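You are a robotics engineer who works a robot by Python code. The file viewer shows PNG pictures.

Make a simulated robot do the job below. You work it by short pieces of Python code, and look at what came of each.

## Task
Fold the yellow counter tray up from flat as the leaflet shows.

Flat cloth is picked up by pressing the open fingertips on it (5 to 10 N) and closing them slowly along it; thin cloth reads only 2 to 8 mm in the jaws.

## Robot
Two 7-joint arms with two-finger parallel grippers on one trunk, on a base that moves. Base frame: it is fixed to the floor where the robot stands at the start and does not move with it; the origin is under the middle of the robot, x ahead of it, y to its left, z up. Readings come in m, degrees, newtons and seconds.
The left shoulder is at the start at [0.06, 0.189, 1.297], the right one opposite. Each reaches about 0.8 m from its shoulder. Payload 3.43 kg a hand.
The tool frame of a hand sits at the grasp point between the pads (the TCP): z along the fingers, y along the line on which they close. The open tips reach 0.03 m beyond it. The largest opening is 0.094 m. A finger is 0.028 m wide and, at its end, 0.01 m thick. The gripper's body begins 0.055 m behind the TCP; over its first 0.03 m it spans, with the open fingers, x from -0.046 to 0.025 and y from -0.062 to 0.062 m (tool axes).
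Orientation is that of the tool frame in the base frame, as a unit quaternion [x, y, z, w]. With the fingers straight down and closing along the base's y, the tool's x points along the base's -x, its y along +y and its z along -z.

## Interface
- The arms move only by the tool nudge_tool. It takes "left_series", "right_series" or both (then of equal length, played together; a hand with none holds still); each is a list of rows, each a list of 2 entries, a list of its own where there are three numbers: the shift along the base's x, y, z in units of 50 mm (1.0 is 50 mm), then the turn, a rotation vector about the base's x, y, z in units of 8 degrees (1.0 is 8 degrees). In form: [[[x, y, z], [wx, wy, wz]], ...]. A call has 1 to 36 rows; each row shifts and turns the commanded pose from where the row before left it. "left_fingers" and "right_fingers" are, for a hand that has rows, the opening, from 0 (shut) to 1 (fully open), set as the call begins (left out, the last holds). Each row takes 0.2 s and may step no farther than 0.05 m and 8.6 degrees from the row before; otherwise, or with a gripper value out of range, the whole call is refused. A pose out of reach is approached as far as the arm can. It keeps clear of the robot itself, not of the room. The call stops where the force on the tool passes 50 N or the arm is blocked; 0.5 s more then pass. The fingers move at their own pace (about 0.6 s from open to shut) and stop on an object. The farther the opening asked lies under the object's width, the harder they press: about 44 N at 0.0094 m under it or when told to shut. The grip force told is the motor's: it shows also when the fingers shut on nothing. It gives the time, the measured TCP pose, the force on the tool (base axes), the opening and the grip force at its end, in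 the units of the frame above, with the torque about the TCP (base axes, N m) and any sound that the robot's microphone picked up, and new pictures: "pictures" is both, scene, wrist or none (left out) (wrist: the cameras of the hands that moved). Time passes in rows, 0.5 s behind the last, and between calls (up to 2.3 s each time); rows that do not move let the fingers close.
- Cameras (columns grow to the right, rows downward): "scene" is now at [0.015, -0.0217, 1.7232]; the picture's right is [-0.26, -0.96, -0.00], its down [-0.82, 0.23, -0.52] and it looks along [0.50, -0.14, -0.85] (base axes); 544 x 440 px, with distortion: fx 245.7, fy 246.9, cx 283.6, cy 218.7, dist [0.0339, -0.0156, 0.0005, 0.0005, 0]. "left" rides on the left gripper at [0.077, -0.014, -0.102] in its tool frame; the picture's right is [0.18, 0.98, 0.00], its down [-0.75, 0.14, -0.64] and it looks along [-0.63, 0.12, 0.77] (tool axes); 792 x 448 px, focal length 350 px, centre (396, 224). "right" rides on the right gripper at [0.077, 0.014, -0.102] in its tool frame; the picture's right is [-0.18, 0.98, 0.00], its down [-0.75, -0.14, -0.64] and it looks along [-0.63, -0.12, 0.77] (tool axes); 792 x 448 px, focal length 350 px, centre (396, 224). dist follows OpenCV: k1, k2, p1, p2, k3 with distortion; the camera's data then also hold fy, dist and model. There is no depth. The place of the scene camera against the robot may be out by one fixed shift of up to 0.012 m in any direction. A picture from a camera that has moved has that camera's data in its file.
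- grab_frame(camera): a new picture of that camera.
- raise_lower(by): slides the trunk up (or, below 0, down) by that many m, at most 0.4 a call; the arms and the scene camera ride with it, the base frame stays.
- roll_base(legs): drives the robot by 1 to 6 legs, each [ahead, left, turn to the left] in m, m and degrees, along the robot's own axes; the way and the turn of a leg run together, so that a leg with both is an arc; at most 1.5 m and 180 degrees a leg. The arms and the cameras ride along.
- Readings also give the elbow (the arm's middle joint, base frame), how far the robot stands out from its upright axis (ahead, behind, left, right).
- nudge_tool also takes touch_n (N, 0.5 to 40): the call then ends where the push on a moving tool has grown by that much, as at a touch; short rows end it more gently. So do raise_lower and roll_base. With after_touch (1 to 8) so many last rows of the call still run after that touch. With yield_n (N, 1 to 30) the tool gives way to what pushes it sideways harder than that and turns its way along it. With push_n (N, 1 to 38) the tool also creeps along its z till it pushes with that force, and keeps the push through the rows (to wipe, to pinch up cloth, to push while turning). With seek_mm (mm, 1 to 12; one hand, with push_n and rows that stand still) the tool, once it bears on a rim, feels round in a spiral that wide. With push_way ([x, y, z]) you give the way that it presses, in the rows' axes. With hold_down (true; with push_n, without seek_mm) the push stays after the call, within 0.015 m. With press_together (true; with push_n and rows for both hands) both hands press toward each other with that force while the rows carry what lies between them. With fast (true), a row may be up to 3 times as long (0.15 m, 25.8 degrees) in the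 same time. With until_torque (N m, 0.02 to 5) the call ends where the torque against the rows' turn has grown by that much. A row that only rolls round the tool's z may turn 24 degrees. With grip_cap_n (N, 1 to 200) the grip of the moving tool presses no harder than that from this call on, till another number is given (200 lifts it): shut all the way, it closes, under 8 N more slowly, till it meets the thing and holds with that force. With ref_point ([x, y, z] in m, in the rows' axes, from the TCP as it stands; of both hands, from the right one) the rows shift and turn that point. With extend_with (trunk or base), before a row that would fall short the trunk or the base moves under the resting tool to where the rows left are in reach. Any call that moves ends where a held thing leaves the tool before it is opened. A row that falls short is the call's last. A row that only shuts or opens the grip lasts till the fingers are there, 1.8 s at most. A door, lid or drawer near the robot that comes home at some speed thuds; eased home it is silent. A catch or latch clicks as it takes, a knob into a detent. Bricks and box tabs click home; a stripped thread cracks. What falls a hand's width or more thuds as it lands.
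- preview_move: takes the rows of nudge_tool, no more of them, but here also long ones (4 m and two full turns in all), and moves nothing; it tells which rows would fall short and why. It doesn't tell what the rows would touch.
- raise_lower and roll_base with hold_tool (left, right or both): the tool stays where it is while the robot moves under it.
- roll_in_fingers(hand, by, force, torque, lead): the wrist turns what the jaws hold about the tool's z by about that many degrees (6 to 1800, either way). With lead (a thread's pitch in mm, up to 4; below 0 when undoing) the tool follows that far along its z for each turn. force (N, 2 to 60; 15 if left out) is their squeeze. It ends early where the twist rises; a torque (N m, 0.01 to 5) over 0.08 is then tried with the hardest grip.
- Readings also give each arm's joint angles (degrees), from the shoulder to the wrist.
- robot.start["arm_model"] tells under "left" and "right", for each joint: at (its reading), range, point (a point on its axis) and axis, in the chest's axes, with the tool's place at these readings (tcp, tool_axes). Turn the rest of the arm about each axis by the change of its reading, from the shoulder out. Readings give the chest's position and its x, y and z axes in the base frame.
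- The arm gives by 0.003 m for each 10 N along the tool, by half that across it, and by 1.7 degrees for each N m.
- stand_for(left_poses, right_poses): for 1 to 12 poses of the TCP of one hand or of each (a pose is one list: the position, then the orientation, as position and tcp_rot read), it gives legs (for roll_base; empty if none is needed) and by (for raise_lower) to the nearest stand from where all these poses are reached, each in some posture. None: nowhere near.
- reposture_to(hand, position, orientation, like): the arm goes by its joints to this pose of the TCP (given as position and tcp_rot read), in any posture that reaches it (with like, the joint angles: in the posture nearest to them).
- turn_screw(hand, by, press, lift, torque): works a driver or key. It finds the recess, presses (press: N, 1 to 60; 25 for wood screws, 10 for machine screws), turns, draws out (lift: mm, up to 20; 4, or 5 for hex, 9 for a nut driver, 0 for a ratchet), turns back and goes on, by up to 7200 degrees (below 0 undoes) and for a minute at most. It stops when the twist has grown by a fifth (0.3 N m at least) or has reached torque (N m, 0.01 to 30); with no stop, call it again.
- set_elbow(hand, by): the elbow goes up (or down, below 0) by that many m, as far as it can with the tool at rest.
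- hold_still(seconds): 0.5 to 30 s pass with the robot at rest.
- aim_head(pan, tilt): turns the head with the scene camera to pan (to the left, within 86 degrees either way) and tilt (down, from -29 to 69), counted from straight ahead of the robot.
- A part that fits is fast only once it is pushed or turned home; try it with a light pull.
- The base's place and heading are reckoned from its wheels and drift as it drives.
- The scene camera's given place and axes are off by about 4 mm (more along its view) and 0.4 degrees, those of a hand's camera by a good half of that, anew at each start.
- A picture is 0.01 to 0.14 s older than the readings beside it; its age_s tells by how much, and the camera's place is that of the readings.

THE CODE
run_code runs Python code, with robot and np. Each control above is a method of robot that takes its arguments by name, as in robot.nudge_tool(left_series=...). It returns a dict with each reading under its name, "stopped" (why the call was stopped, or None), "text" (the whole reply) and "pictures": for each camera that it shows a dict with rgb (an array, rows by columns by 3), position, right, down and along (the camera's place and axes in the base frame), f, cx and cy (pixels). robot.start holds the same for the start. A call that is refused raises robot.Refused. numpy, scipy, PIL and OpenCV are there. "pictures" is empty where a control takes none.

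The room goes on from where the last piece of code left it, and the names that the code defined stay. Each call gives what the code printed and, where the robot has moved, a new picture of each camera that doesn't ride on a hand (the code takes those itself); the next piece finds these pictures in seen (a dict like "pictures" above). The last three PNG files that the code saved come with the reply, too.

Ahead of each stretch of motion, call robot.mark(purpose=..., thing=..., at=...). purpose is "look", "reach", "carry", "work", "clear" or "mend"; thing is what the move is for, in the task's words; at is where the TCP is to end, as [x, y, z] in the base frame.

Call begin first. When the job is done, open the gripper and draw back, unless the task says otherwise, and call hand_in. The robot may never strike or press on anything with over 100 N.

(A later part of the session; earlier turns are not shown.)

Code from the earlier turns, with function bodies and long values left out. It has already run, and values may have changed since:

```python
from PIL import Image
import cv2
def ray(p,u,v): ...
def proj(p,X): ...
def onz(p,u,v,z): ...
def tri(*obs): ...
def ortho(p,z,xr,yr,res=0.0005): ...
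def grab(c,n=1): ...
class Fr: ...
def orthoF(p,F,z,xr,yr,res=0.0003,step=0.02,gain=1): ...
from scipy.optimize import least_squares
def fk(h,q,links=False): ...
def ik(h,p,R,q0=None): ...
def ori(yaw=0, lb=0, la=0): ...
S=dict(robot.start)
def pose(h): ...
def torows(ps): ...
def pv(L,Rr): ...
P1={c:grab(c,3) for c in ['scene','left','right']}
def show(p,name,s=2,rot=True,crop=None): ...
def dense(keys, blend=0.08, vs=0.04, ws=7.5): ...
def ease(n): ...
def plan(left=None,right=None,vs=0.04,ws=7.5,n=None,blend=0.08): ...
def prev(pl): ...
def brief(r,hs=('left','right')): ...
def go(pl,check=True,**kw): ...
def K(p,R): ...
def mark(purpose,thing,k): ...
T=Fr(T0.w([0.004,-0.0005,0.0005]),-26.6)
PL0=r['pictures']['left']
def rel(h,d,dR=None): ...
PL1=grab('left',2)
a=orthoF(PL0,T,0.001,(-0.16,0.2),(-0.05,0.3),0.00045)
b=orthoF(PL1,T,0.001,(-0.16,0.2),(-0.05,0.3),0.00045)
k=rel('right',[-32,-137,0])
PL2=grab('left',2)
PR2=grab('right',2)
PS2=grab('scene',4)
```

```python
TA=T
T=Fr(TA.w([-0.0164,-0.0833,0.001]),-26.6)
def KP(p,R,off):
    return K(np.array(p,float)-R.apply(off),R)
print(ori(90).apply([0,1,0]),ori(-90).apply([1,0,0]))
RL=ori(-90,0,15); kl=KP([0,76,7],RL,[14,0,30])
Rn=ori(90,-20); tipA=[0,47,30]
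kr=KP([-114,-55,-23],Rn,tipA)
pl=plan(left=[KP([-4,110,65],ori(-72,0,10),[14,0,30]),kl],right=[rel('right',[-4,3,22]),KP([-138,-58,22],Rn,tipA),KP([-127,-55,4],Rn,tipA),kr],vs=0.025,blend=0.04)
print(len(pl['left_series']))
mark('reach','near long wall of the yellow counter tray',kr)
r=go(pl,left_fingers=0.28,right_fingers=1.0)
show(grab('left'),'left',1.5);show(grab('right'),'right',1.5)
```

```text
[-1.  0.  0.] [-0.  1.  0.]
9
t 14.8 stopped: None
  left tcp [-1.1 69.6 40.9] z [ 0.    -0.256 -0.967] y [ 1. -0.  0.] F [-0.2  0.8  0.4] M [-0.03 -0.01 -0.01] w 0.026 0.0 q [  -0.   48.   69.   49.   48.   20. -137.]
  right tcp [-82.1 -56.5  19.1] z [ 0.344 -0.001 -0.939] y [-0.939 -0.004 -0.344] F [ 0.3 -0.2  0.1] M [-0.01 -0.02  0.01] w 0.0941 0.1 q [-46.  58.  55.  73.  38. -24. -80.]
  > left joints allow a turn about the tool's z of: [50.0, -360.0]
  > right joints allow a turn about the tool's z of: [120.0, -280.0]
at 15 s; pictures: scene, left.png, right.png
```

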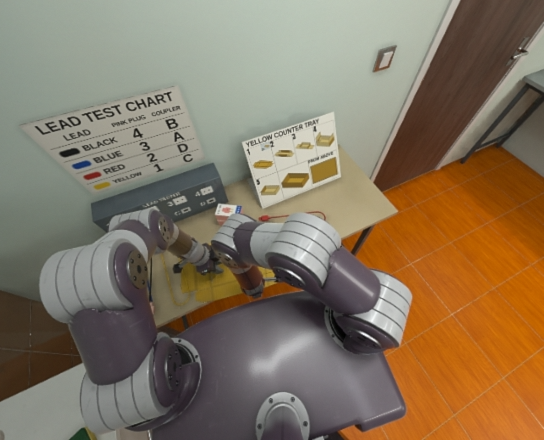

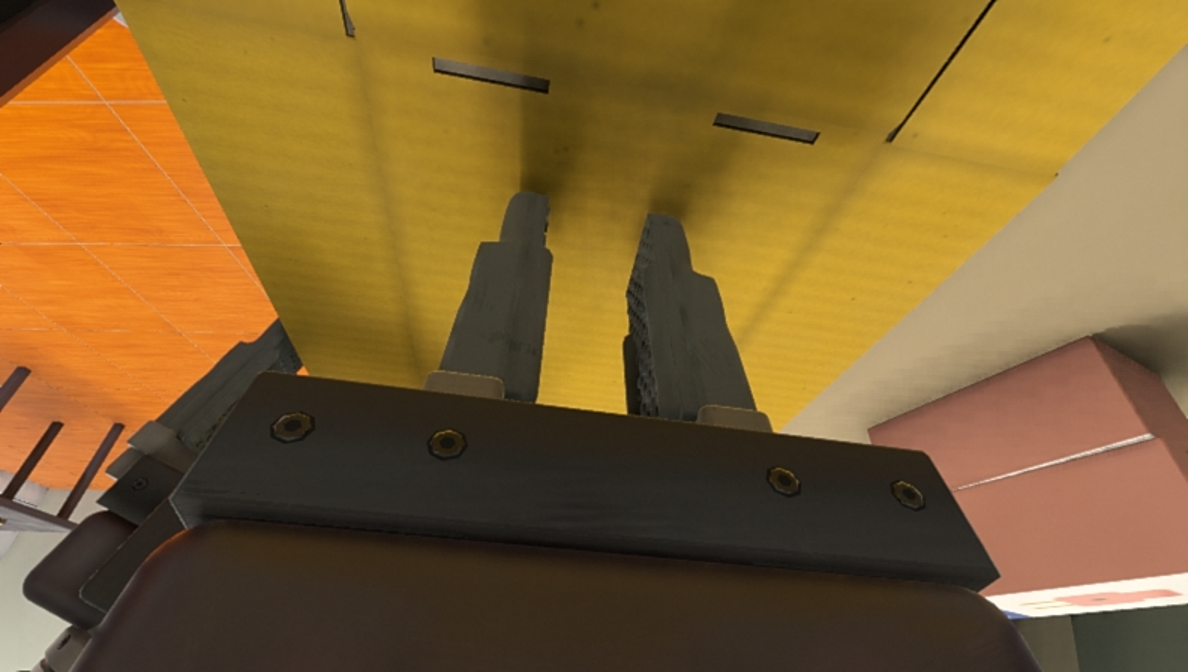

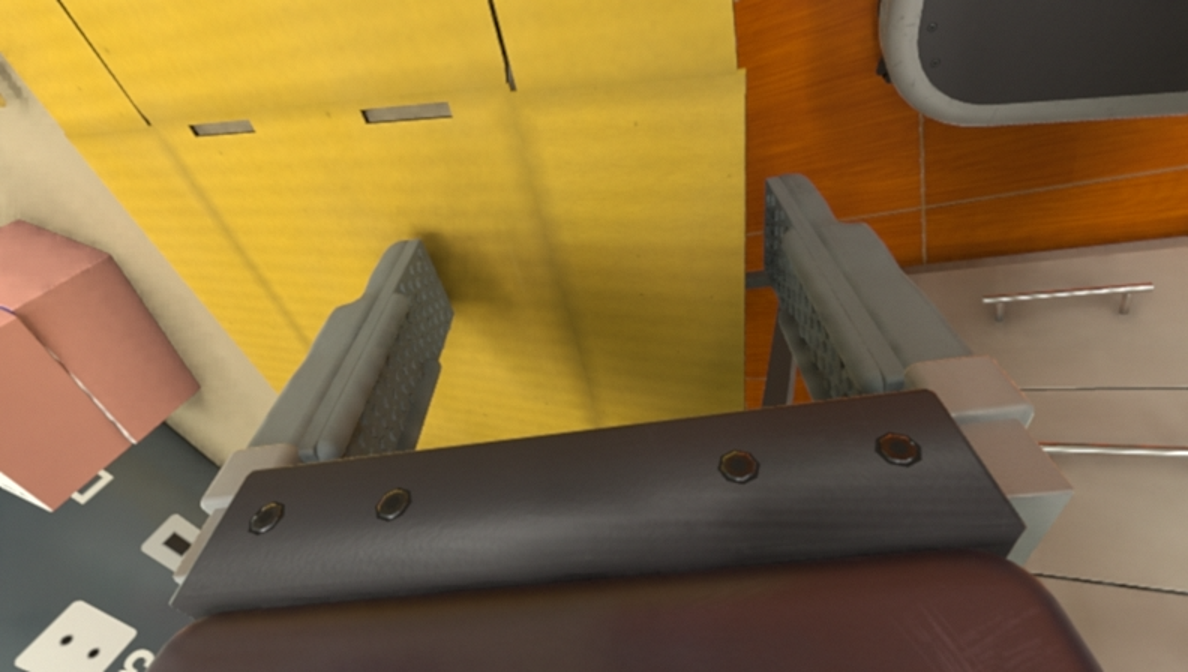

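```python
Z=[[0.,0.,0.],[0.,0.,0.]]
k=rel('left',[0,0,-7]); mark('work','floor of the yellow counter tray',k)
pl=plan(left=[k],n=2); pl['left_series']+=[Z]*4
r=go(pl,push_n=12,hold_down=True,push_way=[0,0,-1])
def model(wn=0,wf=0,ears=(0,0,0,0),eL=(0,0,0),eR=(0,0,0)):
    # polygons in tray mm; ears: nearL, nearR, farL, farR
    B,H,A,AE=66.5,51.5,105.5,103; out={'base':[[-B,-A,0],[B,-A,0],[B,A,0],[-B,A,0]]}
    for s,w,es,nm in((-1,wn,ears[:2],'n'),(1,wf,ears[2:],'f')):
        w=np.radians(w); up=np.array([s*np.cos(w),0,np.sin(w)]); nn=np.array([-s*np.sin(w),0,np.cos(w)]); o=np.array([s*B,0,0]); ea=np.array([0,1.,0])
        out[nm]=[o-AE*ea,o+AE*ea,o+AE*ea+H*up,o-AE*ea+H*up]
        for t,e,n2 in((1,es[0],'L'),(-1,es[1],'R')):
            e=np.radians(e); d=t*ea*np.cos(e)+nn*np.sin(e)
            out[nm+n2]=[o+t*AE*ea+x*d+y*up for x,y in((0,1.5),(58,1.5),(62,5),(62,34),(37,47),(0,50))]
    for t,(a1,a2,a3),nm in((1,eL,'L'),(-1,eR,'R')):
        o=np.array([0,t*A,0]); eb=np.array([1.,0,0]); ang=0
        for j,(da,l,w0,w1) in enumerate(((a1,52,67,67),(a2,4.5,64,64),(a3,50.5,64,61.5))):
            ang+=np.radians(da); o2=o+l*np.array([0,t*np.cos(ang),np.sin(ang)])
            out[nm+str(j)]=[o-w0*eb,o+w0*eb,o2+w1*eb,o2-w1*eb]; o=o2
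        for s in(1,-1): out['s'+nm+str(s)]=[[s*21.5,t*99,0],[s*49,t*99,0],[s*49,t*103,0],[s*21.5,t*103,0]]
    return {k:np.array(v,float) for k,v in out.items()}
def overlay(p,m,name,s=1.5,crop=None):
    im=cv2.resize(p['rgb'],None,fx=s,fy=s,interpolation=cv2.INTER_CUBIC)
    def poly(W,col):
        for a,b in zip(W,np.roll(W,-1,0)):
            uv=proj(p,a+np.linspace(0,1,30)[:,None]*(b-a))*s-0.5
            for x,y in zip(uv[:-1:2],uv[1::2]):
                if np.abs(np.r_[x,y]).max()<4000: cv2.line(im,tuple((x*8).astype(int)),tuple((y*8).astype(int)),col,1,cv2.LINE_AA,3)
    for k,v in (m or {}).items(): poly(T.w(v/1000),(0,60,255))
    for h in('left','right'):
        pp,R=pose(h); w=S[h+'_gripper_width']/2
        for g in(1,-1): poly(pp+R.apply([[-.014,g*w,.03],[.014,g*w,.03],[.014,g*(w+.01),.03],[-.014,g*(w+.01),.03]]),(255,0,0))
    if crop: im=im[int(crop[1]*s):int(crop[3]*s),int(crop[0]*s):int(crop[2]*s)]
    Image.fromarray(im).save(name+'.png')
C={}
def look(m=None,cams=('left','right'),s=1.5):
    for c in cams:
        C[c]=grab(c,4 if c=='scene' else 1)
        if c=='scene': overlay(C[c],m,c,6,(150,205,330,325))
        else: overlay(C[c],m,c,s)
look(model())
```

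```text
t 16.1 stopped: None
  left tcp [-1.6 71.4 32.1] z [ 0.001 -0.259 -0.966] y [ 1.    -0.     0.001] F [-2.5 -1.7 12.4] M [-0.    0.07 -0.02] w 0.026 0.0 q [   0.   51.   68.   48.   48.   20. -137.]
  right tcp [-82.  -56.7  19. ] z [ 0.342 -0.    -0.94 ] y [-0.94  -0.002 -0.342] F [-0.  -0.6 -0.1] M [ 0.01 -0.02 -0.01] w 0.0941 0.1 q [-46.  58.  54.  73.  38. -24. -80.]
  > left joints allow a turn about the tool's z of: [50.0, -360.0]
at 16 s; pictures: scene, left.png, right.png
```

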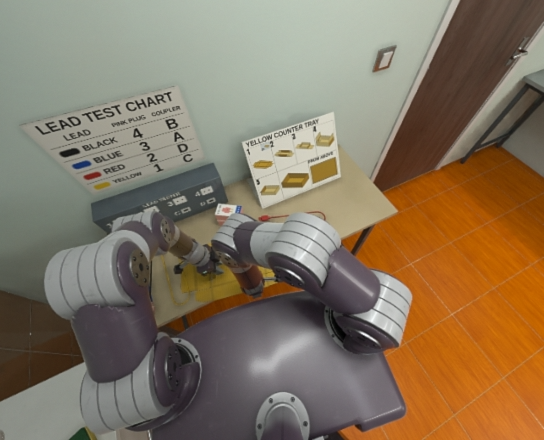

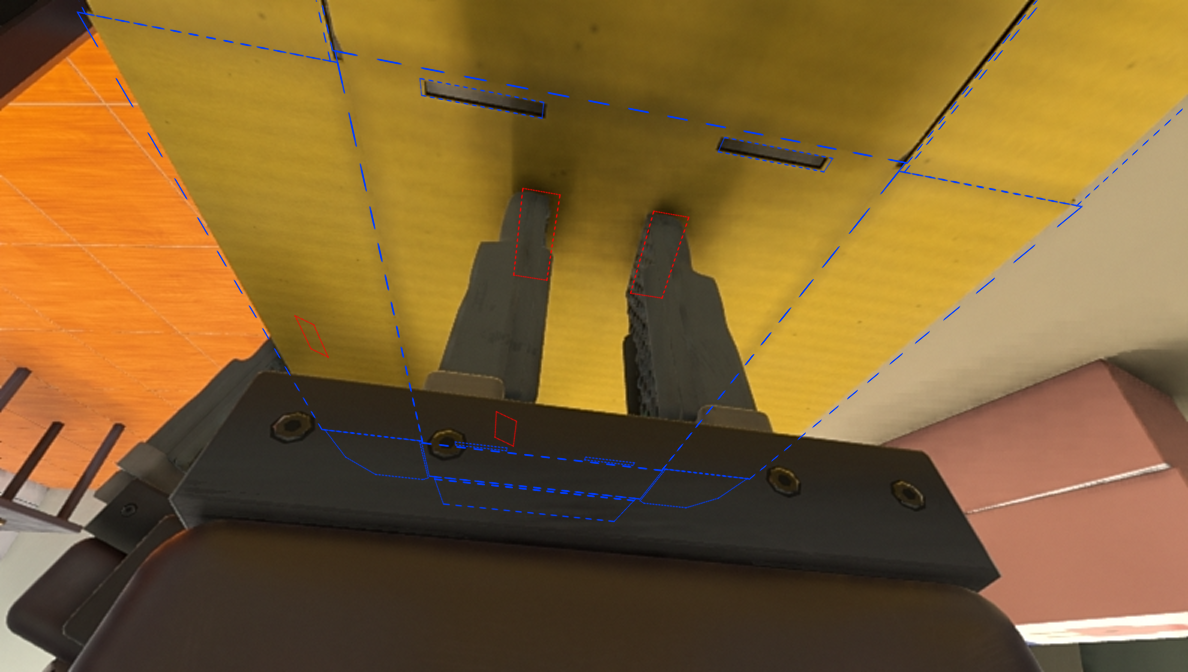

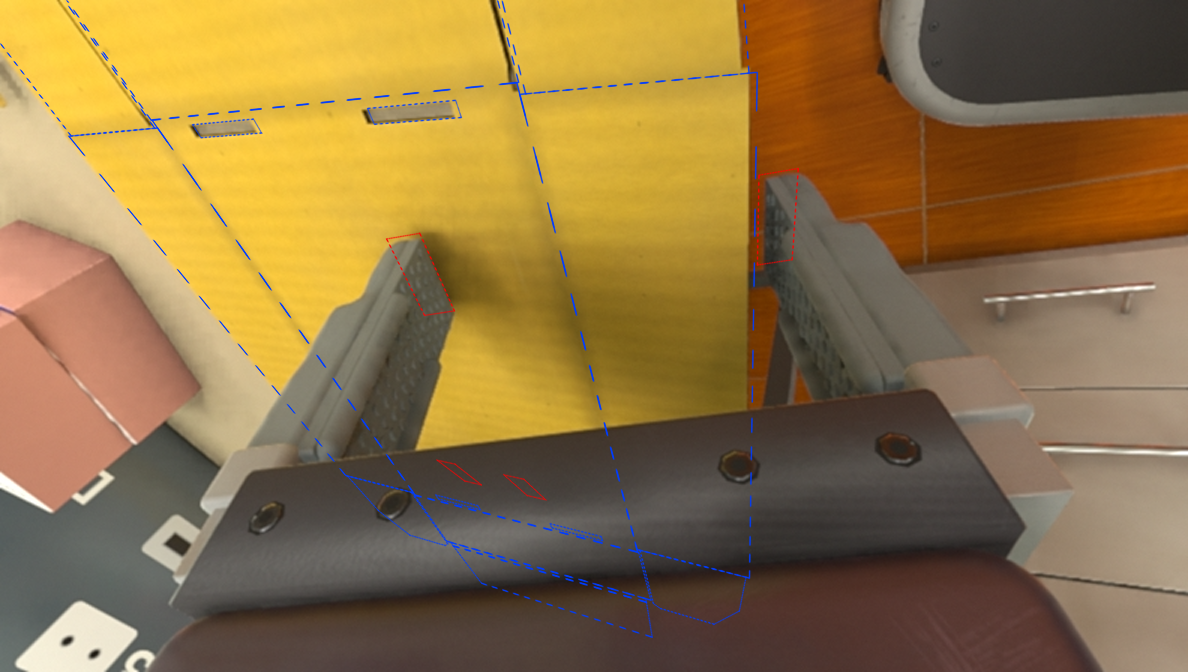

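```python
def wallpt(s,th,r,a): 
    t=np.radians(th); return [s*(66.3+r*np.cos(t)),a,r*np.sin(t)]
ks=[]
for th,d in((0,19),(12,18),(25,17),(40,15),(55,13),(70,12)):
    ks.append(KP(wallpt(-1,th,51.3,-56),Rn,[0,47,30-d]))
for th in(86,102,114,120):
    ks.append(KP(wallpt(-1,th,40,-56),Rn,[0,47.5,30]))
pl={'right_series':torows([pose('right')]+ks)+[Z]*3}
mark('work','near long wall of the yellow counter tray',ks[-1])
r=go(pl)
look(model(120))
```

```text
t 18.8 stopped: None
  left tcp [ 3.4 71.  32.1] z [ 0.007 -0.254 -0.967] y [1.    0.    0.007] F [ 2.1  1.4 13.4] M [0.09 0.04 0.04] w 0.0259 0.0 q [  -0.   51.   68.   47.   48.   20. -136.]
  right tcp [-11.  -55.7  79.1] z [ 0.338  0.    -0.941] y [-0.941 -0.004 -0.338] F [-2.3 -0.8  1. ] M [0.02 0.12 0.  ] w 0.0941 0.1 q [-37.  52.  43.  82.  43. -18. -96.]
  > right joints allow a turn about the tool's z of: [350.0, -80.0]
at 19 s; pictures: scene, left.png, right.png
```

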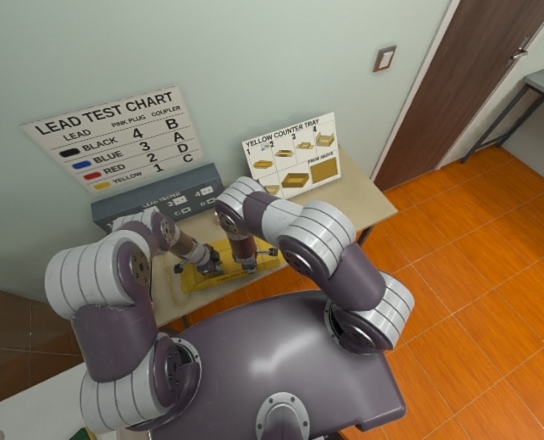

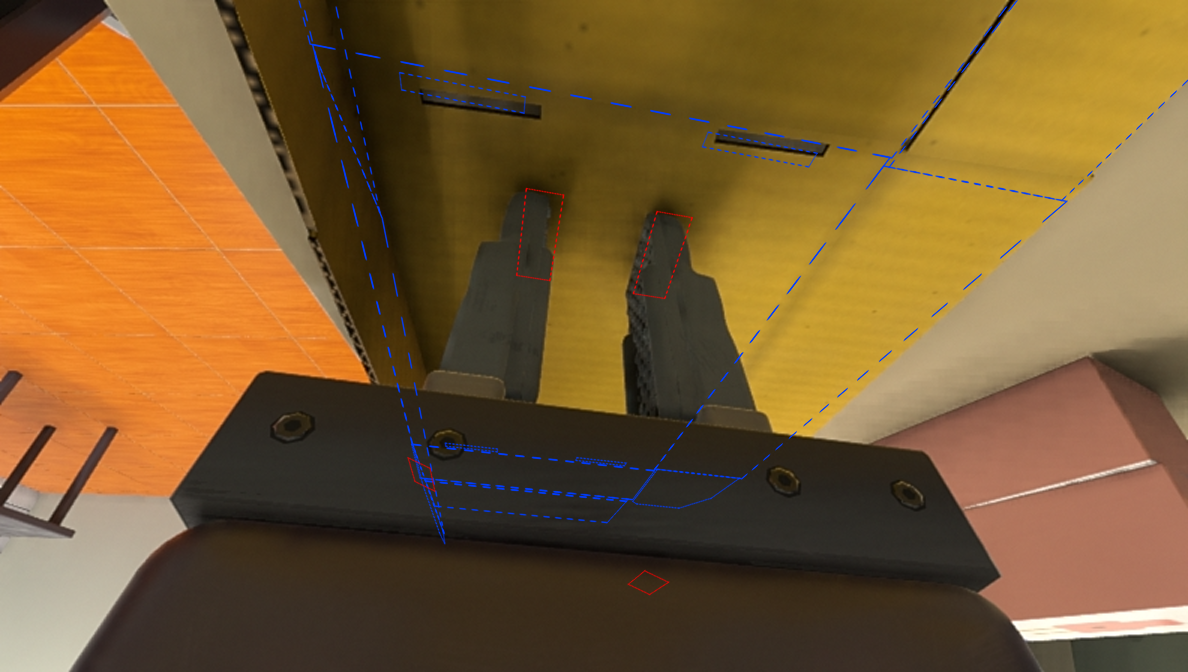

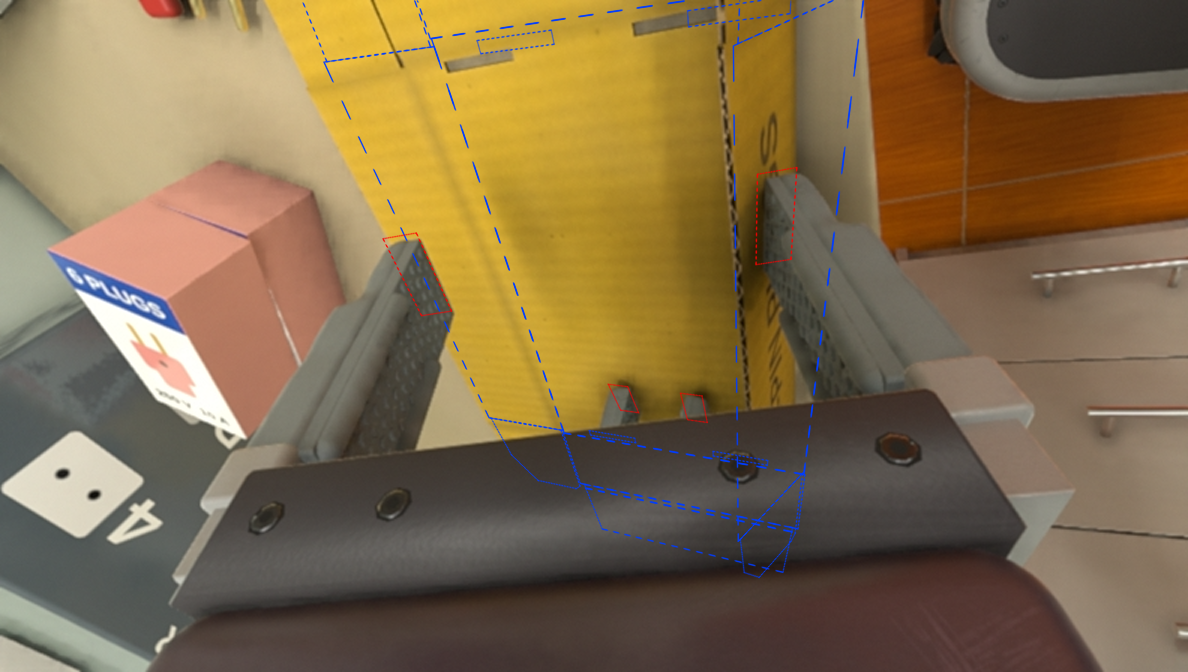

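```python
def fitT(obs,s=1.5,z=True):
    # obs: (cam, u, v, tray point mm)
    def mk(x): return Fr(T.w([x[0]/1000,x[1]/1000,0]),T.h+x[2])
    def f(x):
        F=mk(x); return np.concatenate([proj(C[c],F.w(np.array(X,float)/1000))*s-[u,v] for c,u,v,X in obs])
    so=least_squares(f,np.zeros(3)); print('shift',so.x.round(2),'res',so.fun.round(1)); return mk(so.x)
T2=fitT([('left',481,104,[-35.2,101,0]),('left',772,143,[35.2,101,0]),('right',479,62,[35.2,-101,0]),('right',634,30,[-21.5,-101,0]),('right',307,90,[118,-103,0])])
Told=T; T=T2
look(model(100),('left','right'))
C['scene']=grab('scene',6)
a=orthoF(C['scene'],TA,0.01,(-0.2,0.25),(-0.42,0.3),0.0009);b=orthoF(P1['left'],TA,0.01,(-0.2,0.25),(-0.42,0.3),0.0009)
Image.fromarray(np.vstack([a,b])).resize((1200,1500)).save('scene.png')
```

```text
shift [9.41 1.08 3.68] res [-3.7 -2.2  4.8 -2.1 -1.7 -2.5  0.6 -4.1 -0.8  0.2]
at 19 s; pictures: left.png, right.png, scene.png
```

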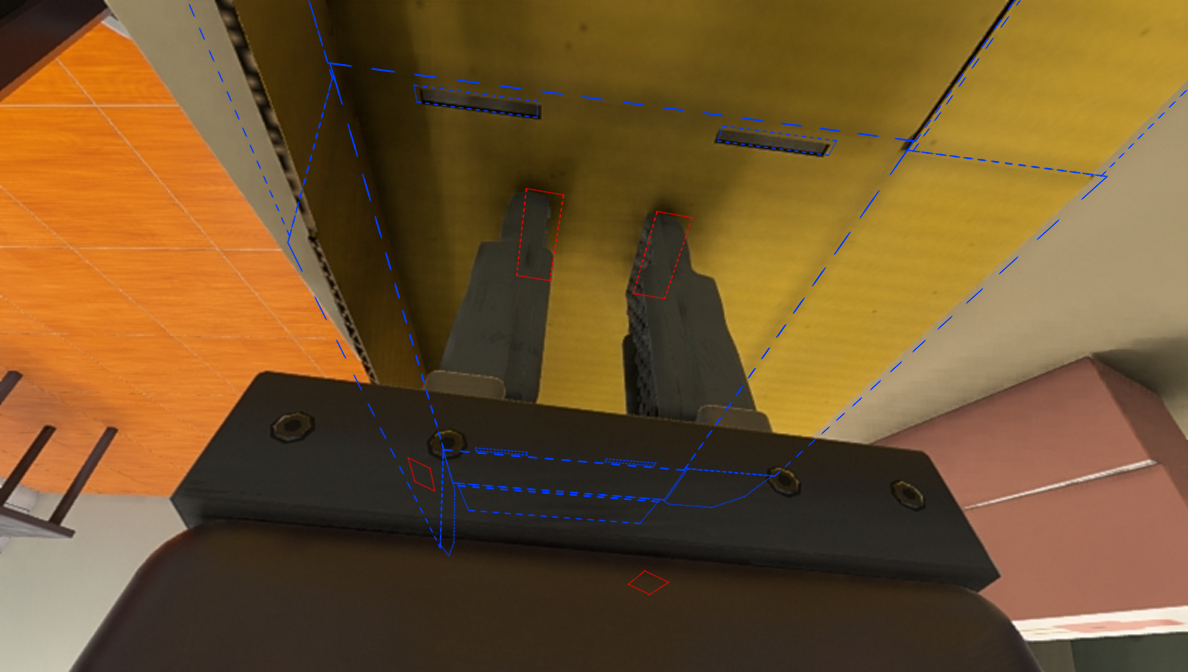

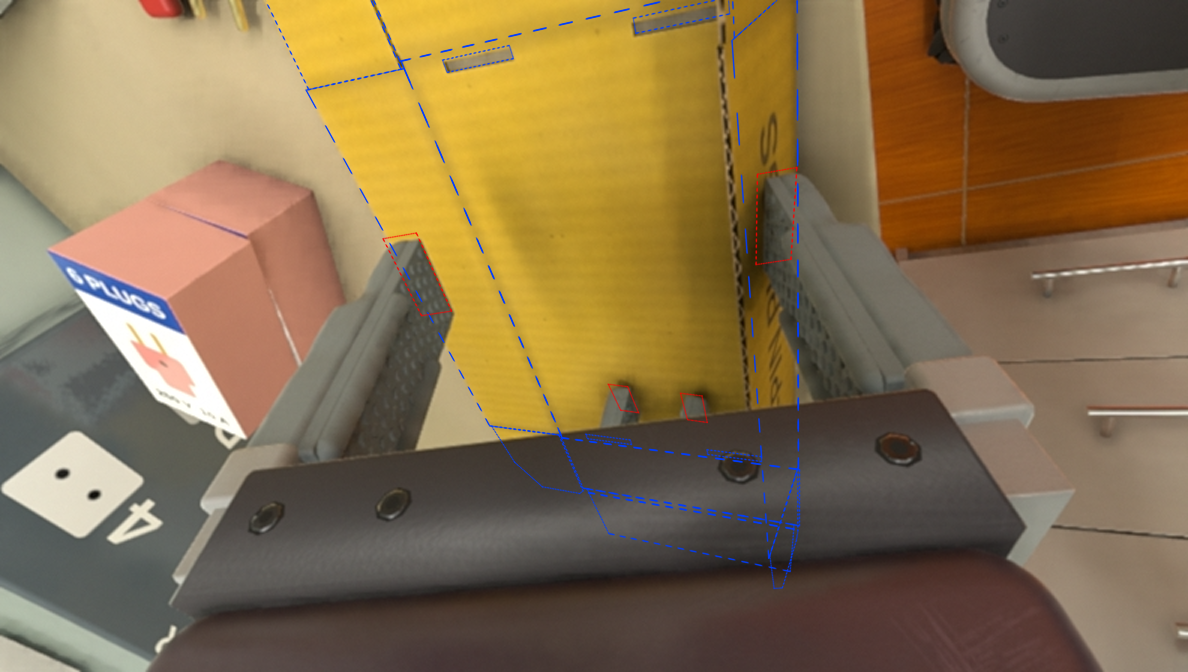

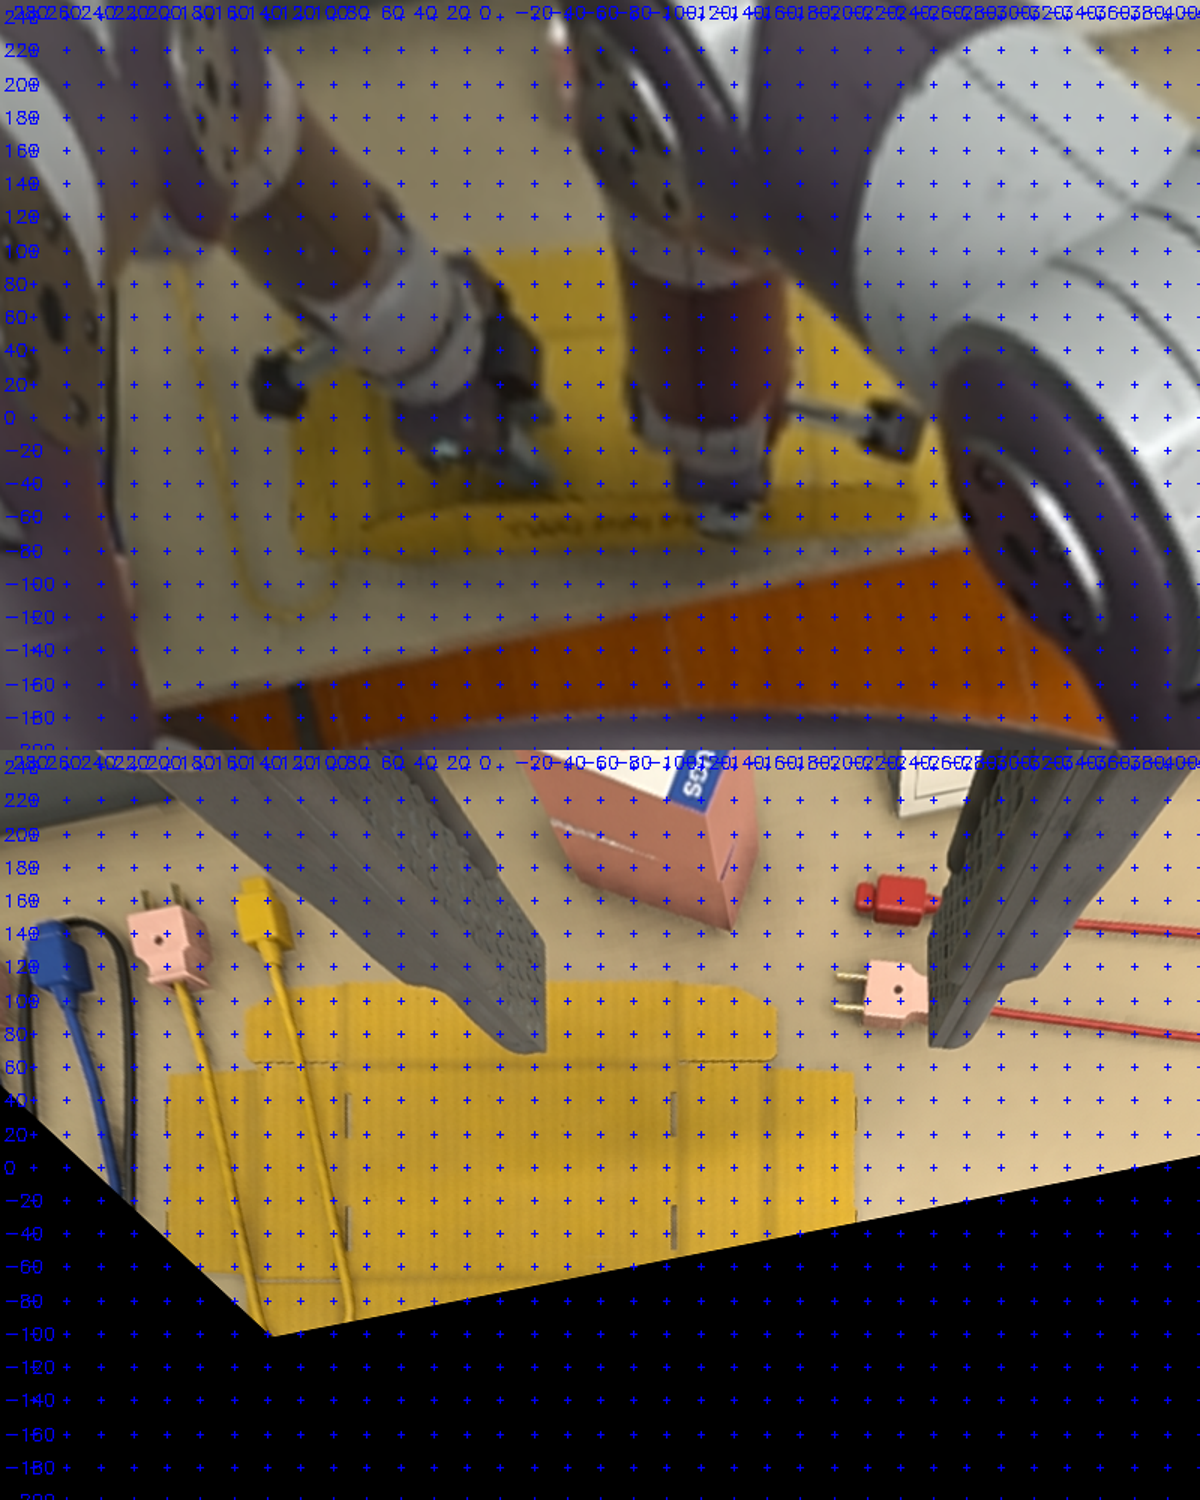

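```python
print('pins now',TA.l(onz(C['right'],243/1.5,28/1.5,0.81)),TA.l(onz(C['right'],200/1.5,16/1.5,0.81)),'were',TA.l(onz(P1['left'],677/2,299/2,0.81)),TA.l(onz(P1['left'],670/2,329/2,0.81)))
k=KP([-67,-50,13],ori(90),[0,0,30])
mark('reach','near long wall of the yellow counter tray',k)
r=go(plan(right=[KP([-58,-53,34],ori(90,-6),[0,0,30]),k],vs=0.025),right_fingers=0.55)
look(model(80),('left','right','scene'))
```

```text
pins now [ 0.1236 -0.2021  0.009 ] [ 0.1418 -0.2082  0.009 ] were [ 0.0965 -0.2002  0.009 ] [ 0.1147 -0.2023  0.009 ]
t 20.0 stopped: None
  left tcp [-1.5 70.1 32.2] z [-0.011 -0.255 -0.967] y [ 0.998 -0.066  0.006] F [ 4.7 -0.3  9. ] M [ 0.09 -0.06 -0.02] w 0.0257 0.0 q [  -0.   51.   68.   47.   48.   20. -137.]
  right tcp [-68.3 -50.9  43.7] z [ 0.  0. -1.] y [-1.     0.001  0.   ] F [-2.6  0.4  3.7] M [0.03 0.1  0.  ] w 0.0524 0.9 q [ -35.   75.    8.   97.   51.    0. -109.]
  > right joints allow a turn about the tool's z of: [360.0, -270.0]
at 20 s; pictures: scene, left.png, right.png, scene.png
```

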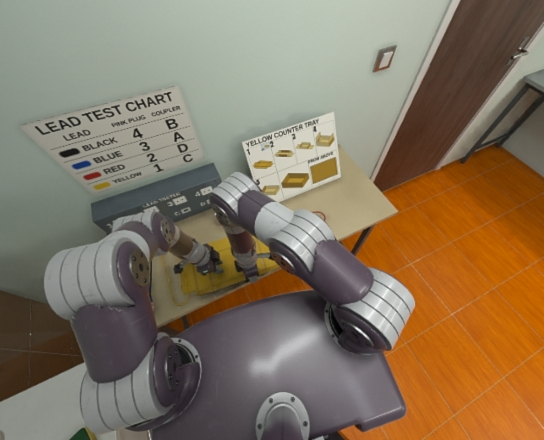

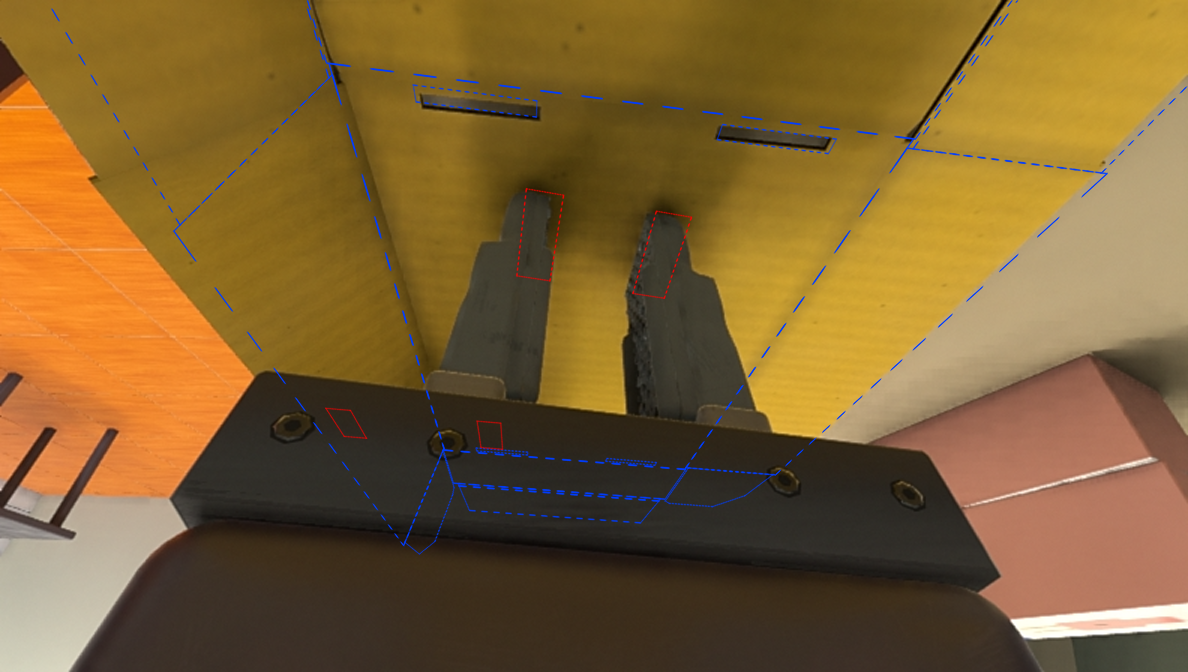

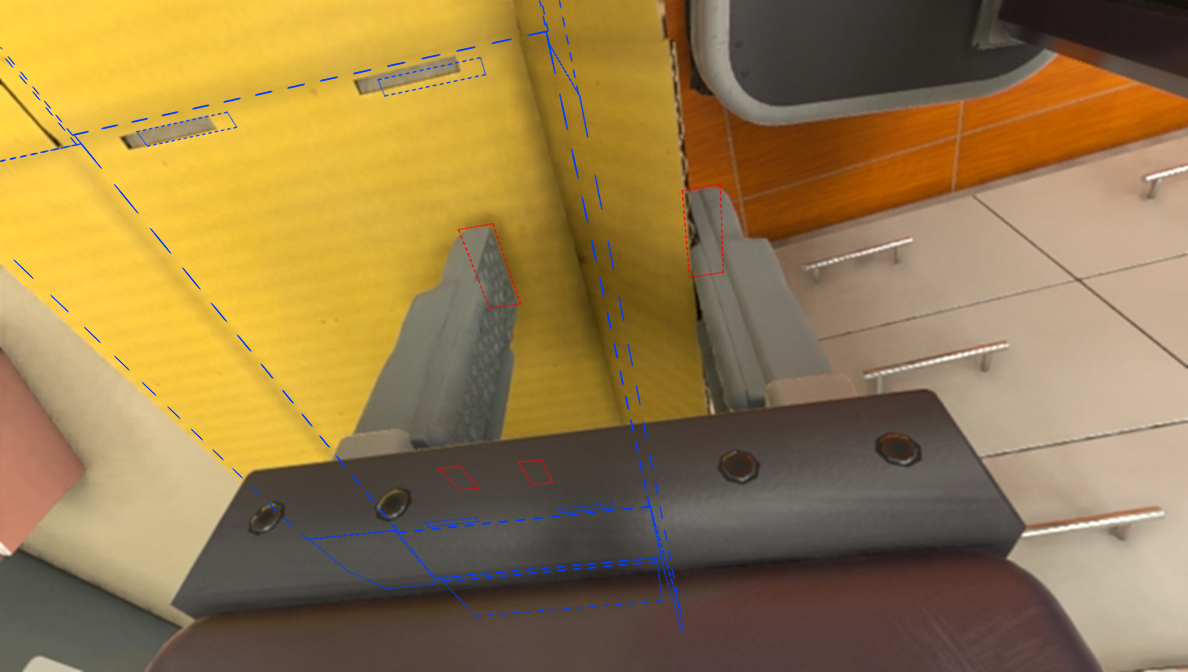

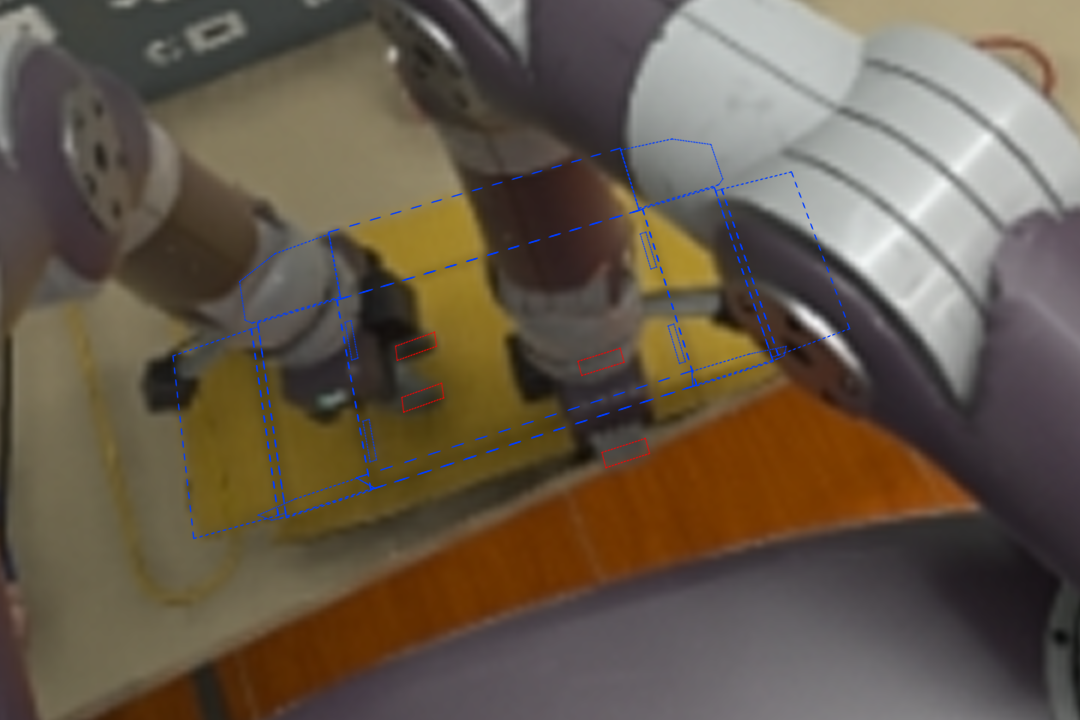

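```python
Rg=ori(90,-18)
k=KP([-68,-50,23],Rg,[0,-26,30])
mark('reach','near long wall of the yellow counter tray',k)
r=go(plan(right=[k],vs=0.02))
look(model(55),('left','right'))
```

```text
t 21.4 stopped: None
  left tcp [-1.4 70.1 32.2] z [-0.013 -0.254 -0.967] y [ 0.998 -0.064  0.004] F [ 2.4  0.2 11. ] M [ 0.06 -0.02 -0.02] w 0.0257 0.0 q [  -0.   50.   68.   48.   48.   20. -136.]
  right tcp [-100.3  -49.3   43.4] z [ 0.314  0.005 -0.949] y [-0.949  0.005 -0.314] F [0.1 0.7 0.2] M [ 0.04  0.01 -0.01] w 0.052 0.1 q [-46.  43.  71.  66.  42. -18. -90.]
  > right joints allow a turn about the tool's z of: [300.0, -100.0]
at 21 s; pictures: scene, left.png, right.png
```

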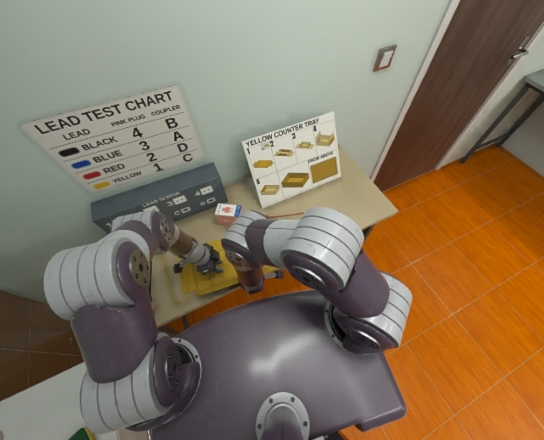

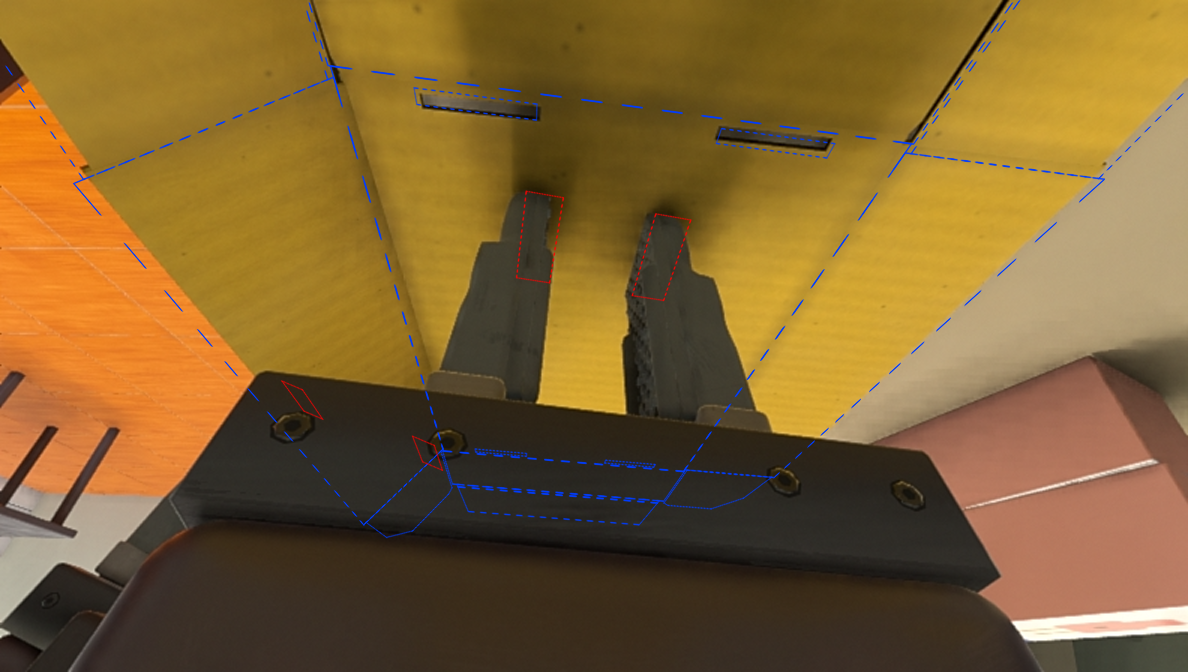

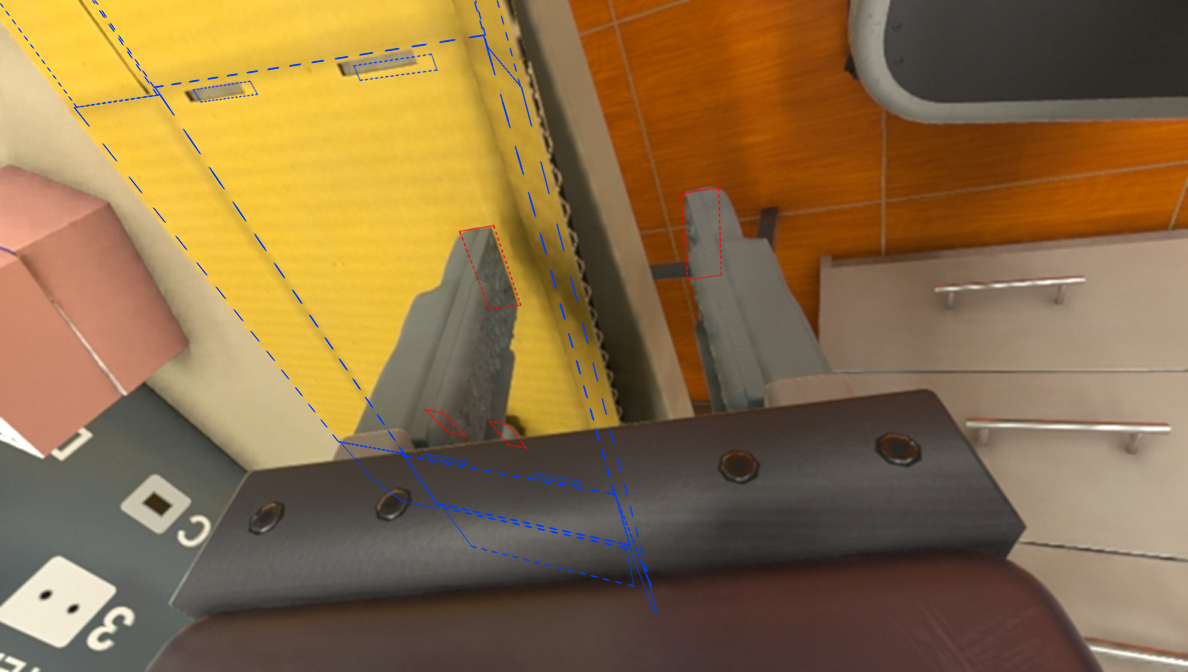

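```python
kr=rel('right',[-2,0,4]); mark('reach','near long wall of the yellow counter tray',kr)
pl=plan(left=[rel('left',[2,0,14]),rel('left',[22,-8,36])],right=[kr],n=4)
r=go(pl,right_fingers=0.0,left_fingers=0.7)
look(model(72),('left','right'))
```

```text
t 22.8 stopped: None
  left tcp [16.9 61.7 64.4] z [-0.015 -0.257 -0.966] y [ 0.998 -0.064  0.002] F [-0.7 -0.3 -0.5] M [ 0.01 -0.02  0.  ] w 0.0658 0.1 q [  -1.   47.   63.   53.   43.   22. -130.]
  right tcp [-97.7 -47.   53.4] z [ 0.344  0.005 -0.939] y [-0.939  0.003 -0.344] F [ 5.9 -1.1 20.8] M [-0.11 -0.8  -0.03] w 0.0007 43.8 q [-47.  41.  72.  67.  43. -20. -89.]
  > left joints allow a turn about the tool's z of: [50.0, -340.0]
  > right joints allow a turn about the tool's z of: [300.0, -100.0]
at 23 s; pictures: scene, left.png, right.png
```

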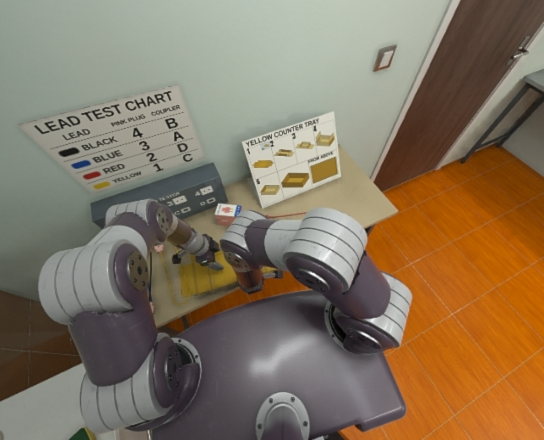

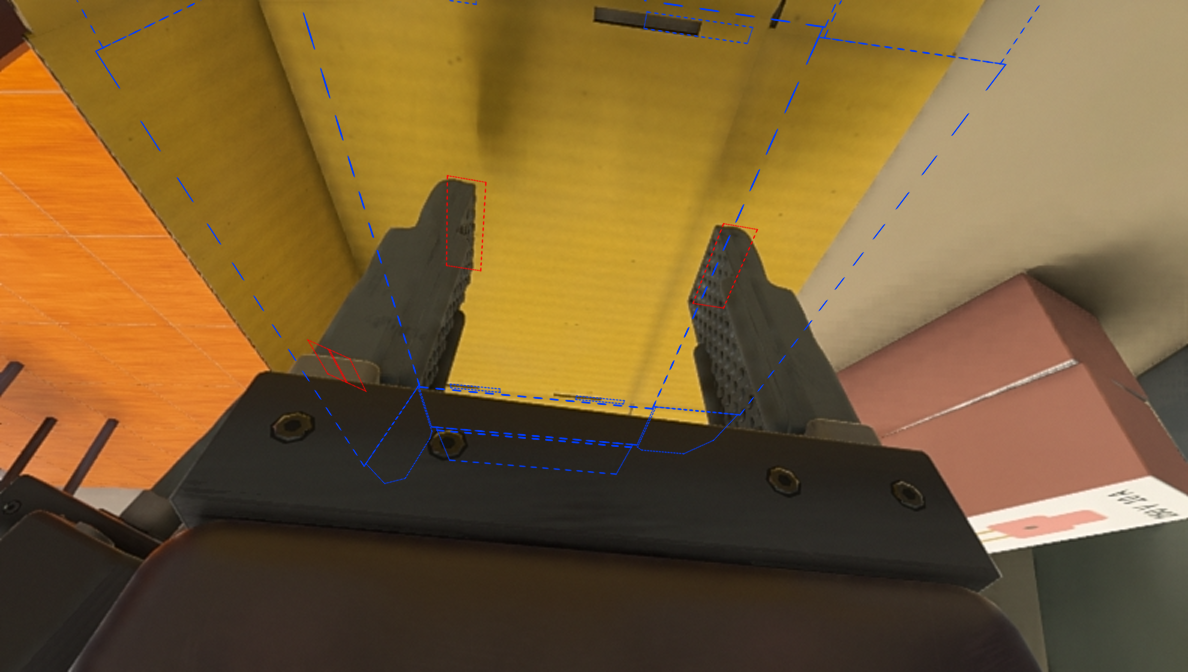

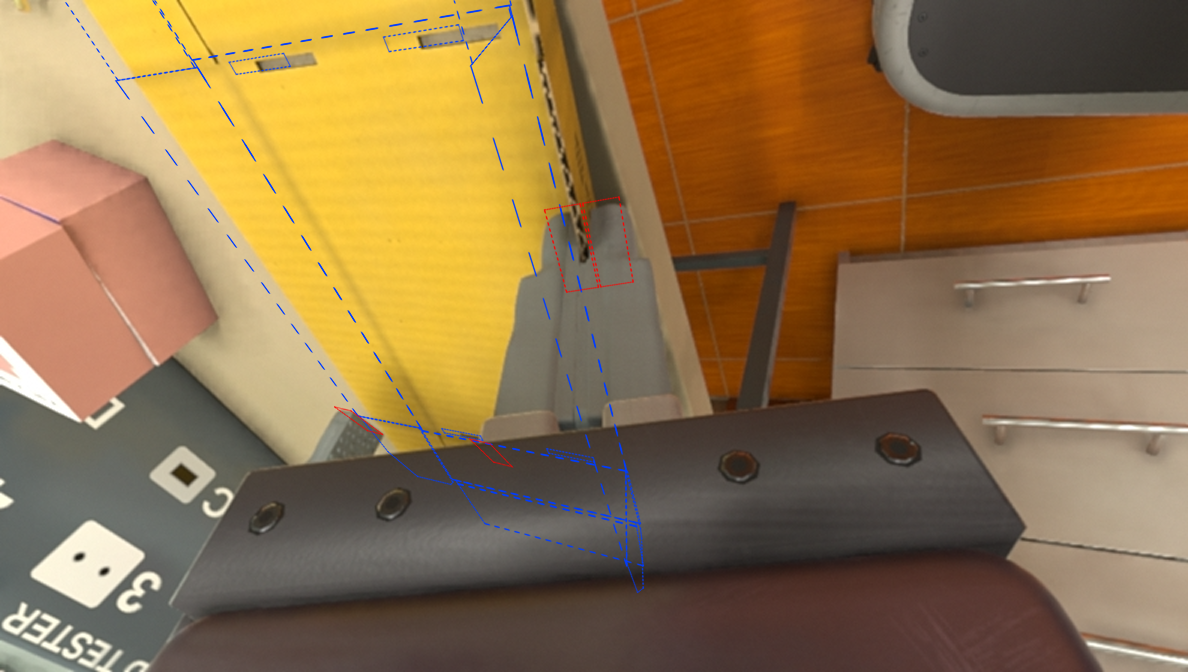

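```python
T=fitT([('left',648,21,[35.2,101,0]),('left',955,55,[118,103,0]),('right',286,62,[35.2,-101,0]),('right',458,36,[-35.2,-101,0])])
p,R=pose('right'); print('tcp',T.l(p)*1000,(T.R.inv()*R).apply([0,1,0]))
ga=T.l(p)[1]*1000
cre=R.inv().apply(T.w([-0.0663,ga/1000,0])-p)*1000; print('crease in tool',cre)
print('TA pose of tray',TA.l(T.o)*1000,T.h)
E0=onz(P1['right'],307/2,460/2,0.8005);E1=onz(P1['right'],1412/2,58/2,0.8005);print(TA.l(E0),TA.l(E1))
for uv in((556,0),(628,250)): print(TA.l(onz(C['right'],uv[0]/1.5,uv[1]/1.5,0.8005)))
show(C['right'],'a',4,crop=(300,0,520,290))
```

```text
shift [-13.34   0.17   0.14] res [-1.8 -1.6  3.6  0.8  0.3 -1.   1.2 -2.6]
tcp [-84.4654 -46.9814  53.4   ] [-0.9389  0.0054 -0.3442]
crease in tool [ 0.2668  1.3227 56.389 ]
TA pose of tray [-20.3077 -82.9088   1.    ] -22.777919574424388
[ 0.046  -0.818  -0.0005] [-0.0874 -0.1648 -0.0005]
[-0.0795 -0.1919 -0.0005]
[-0.0925 -0.1169 -0.0005]
at 23 s; pictures: a.png
```

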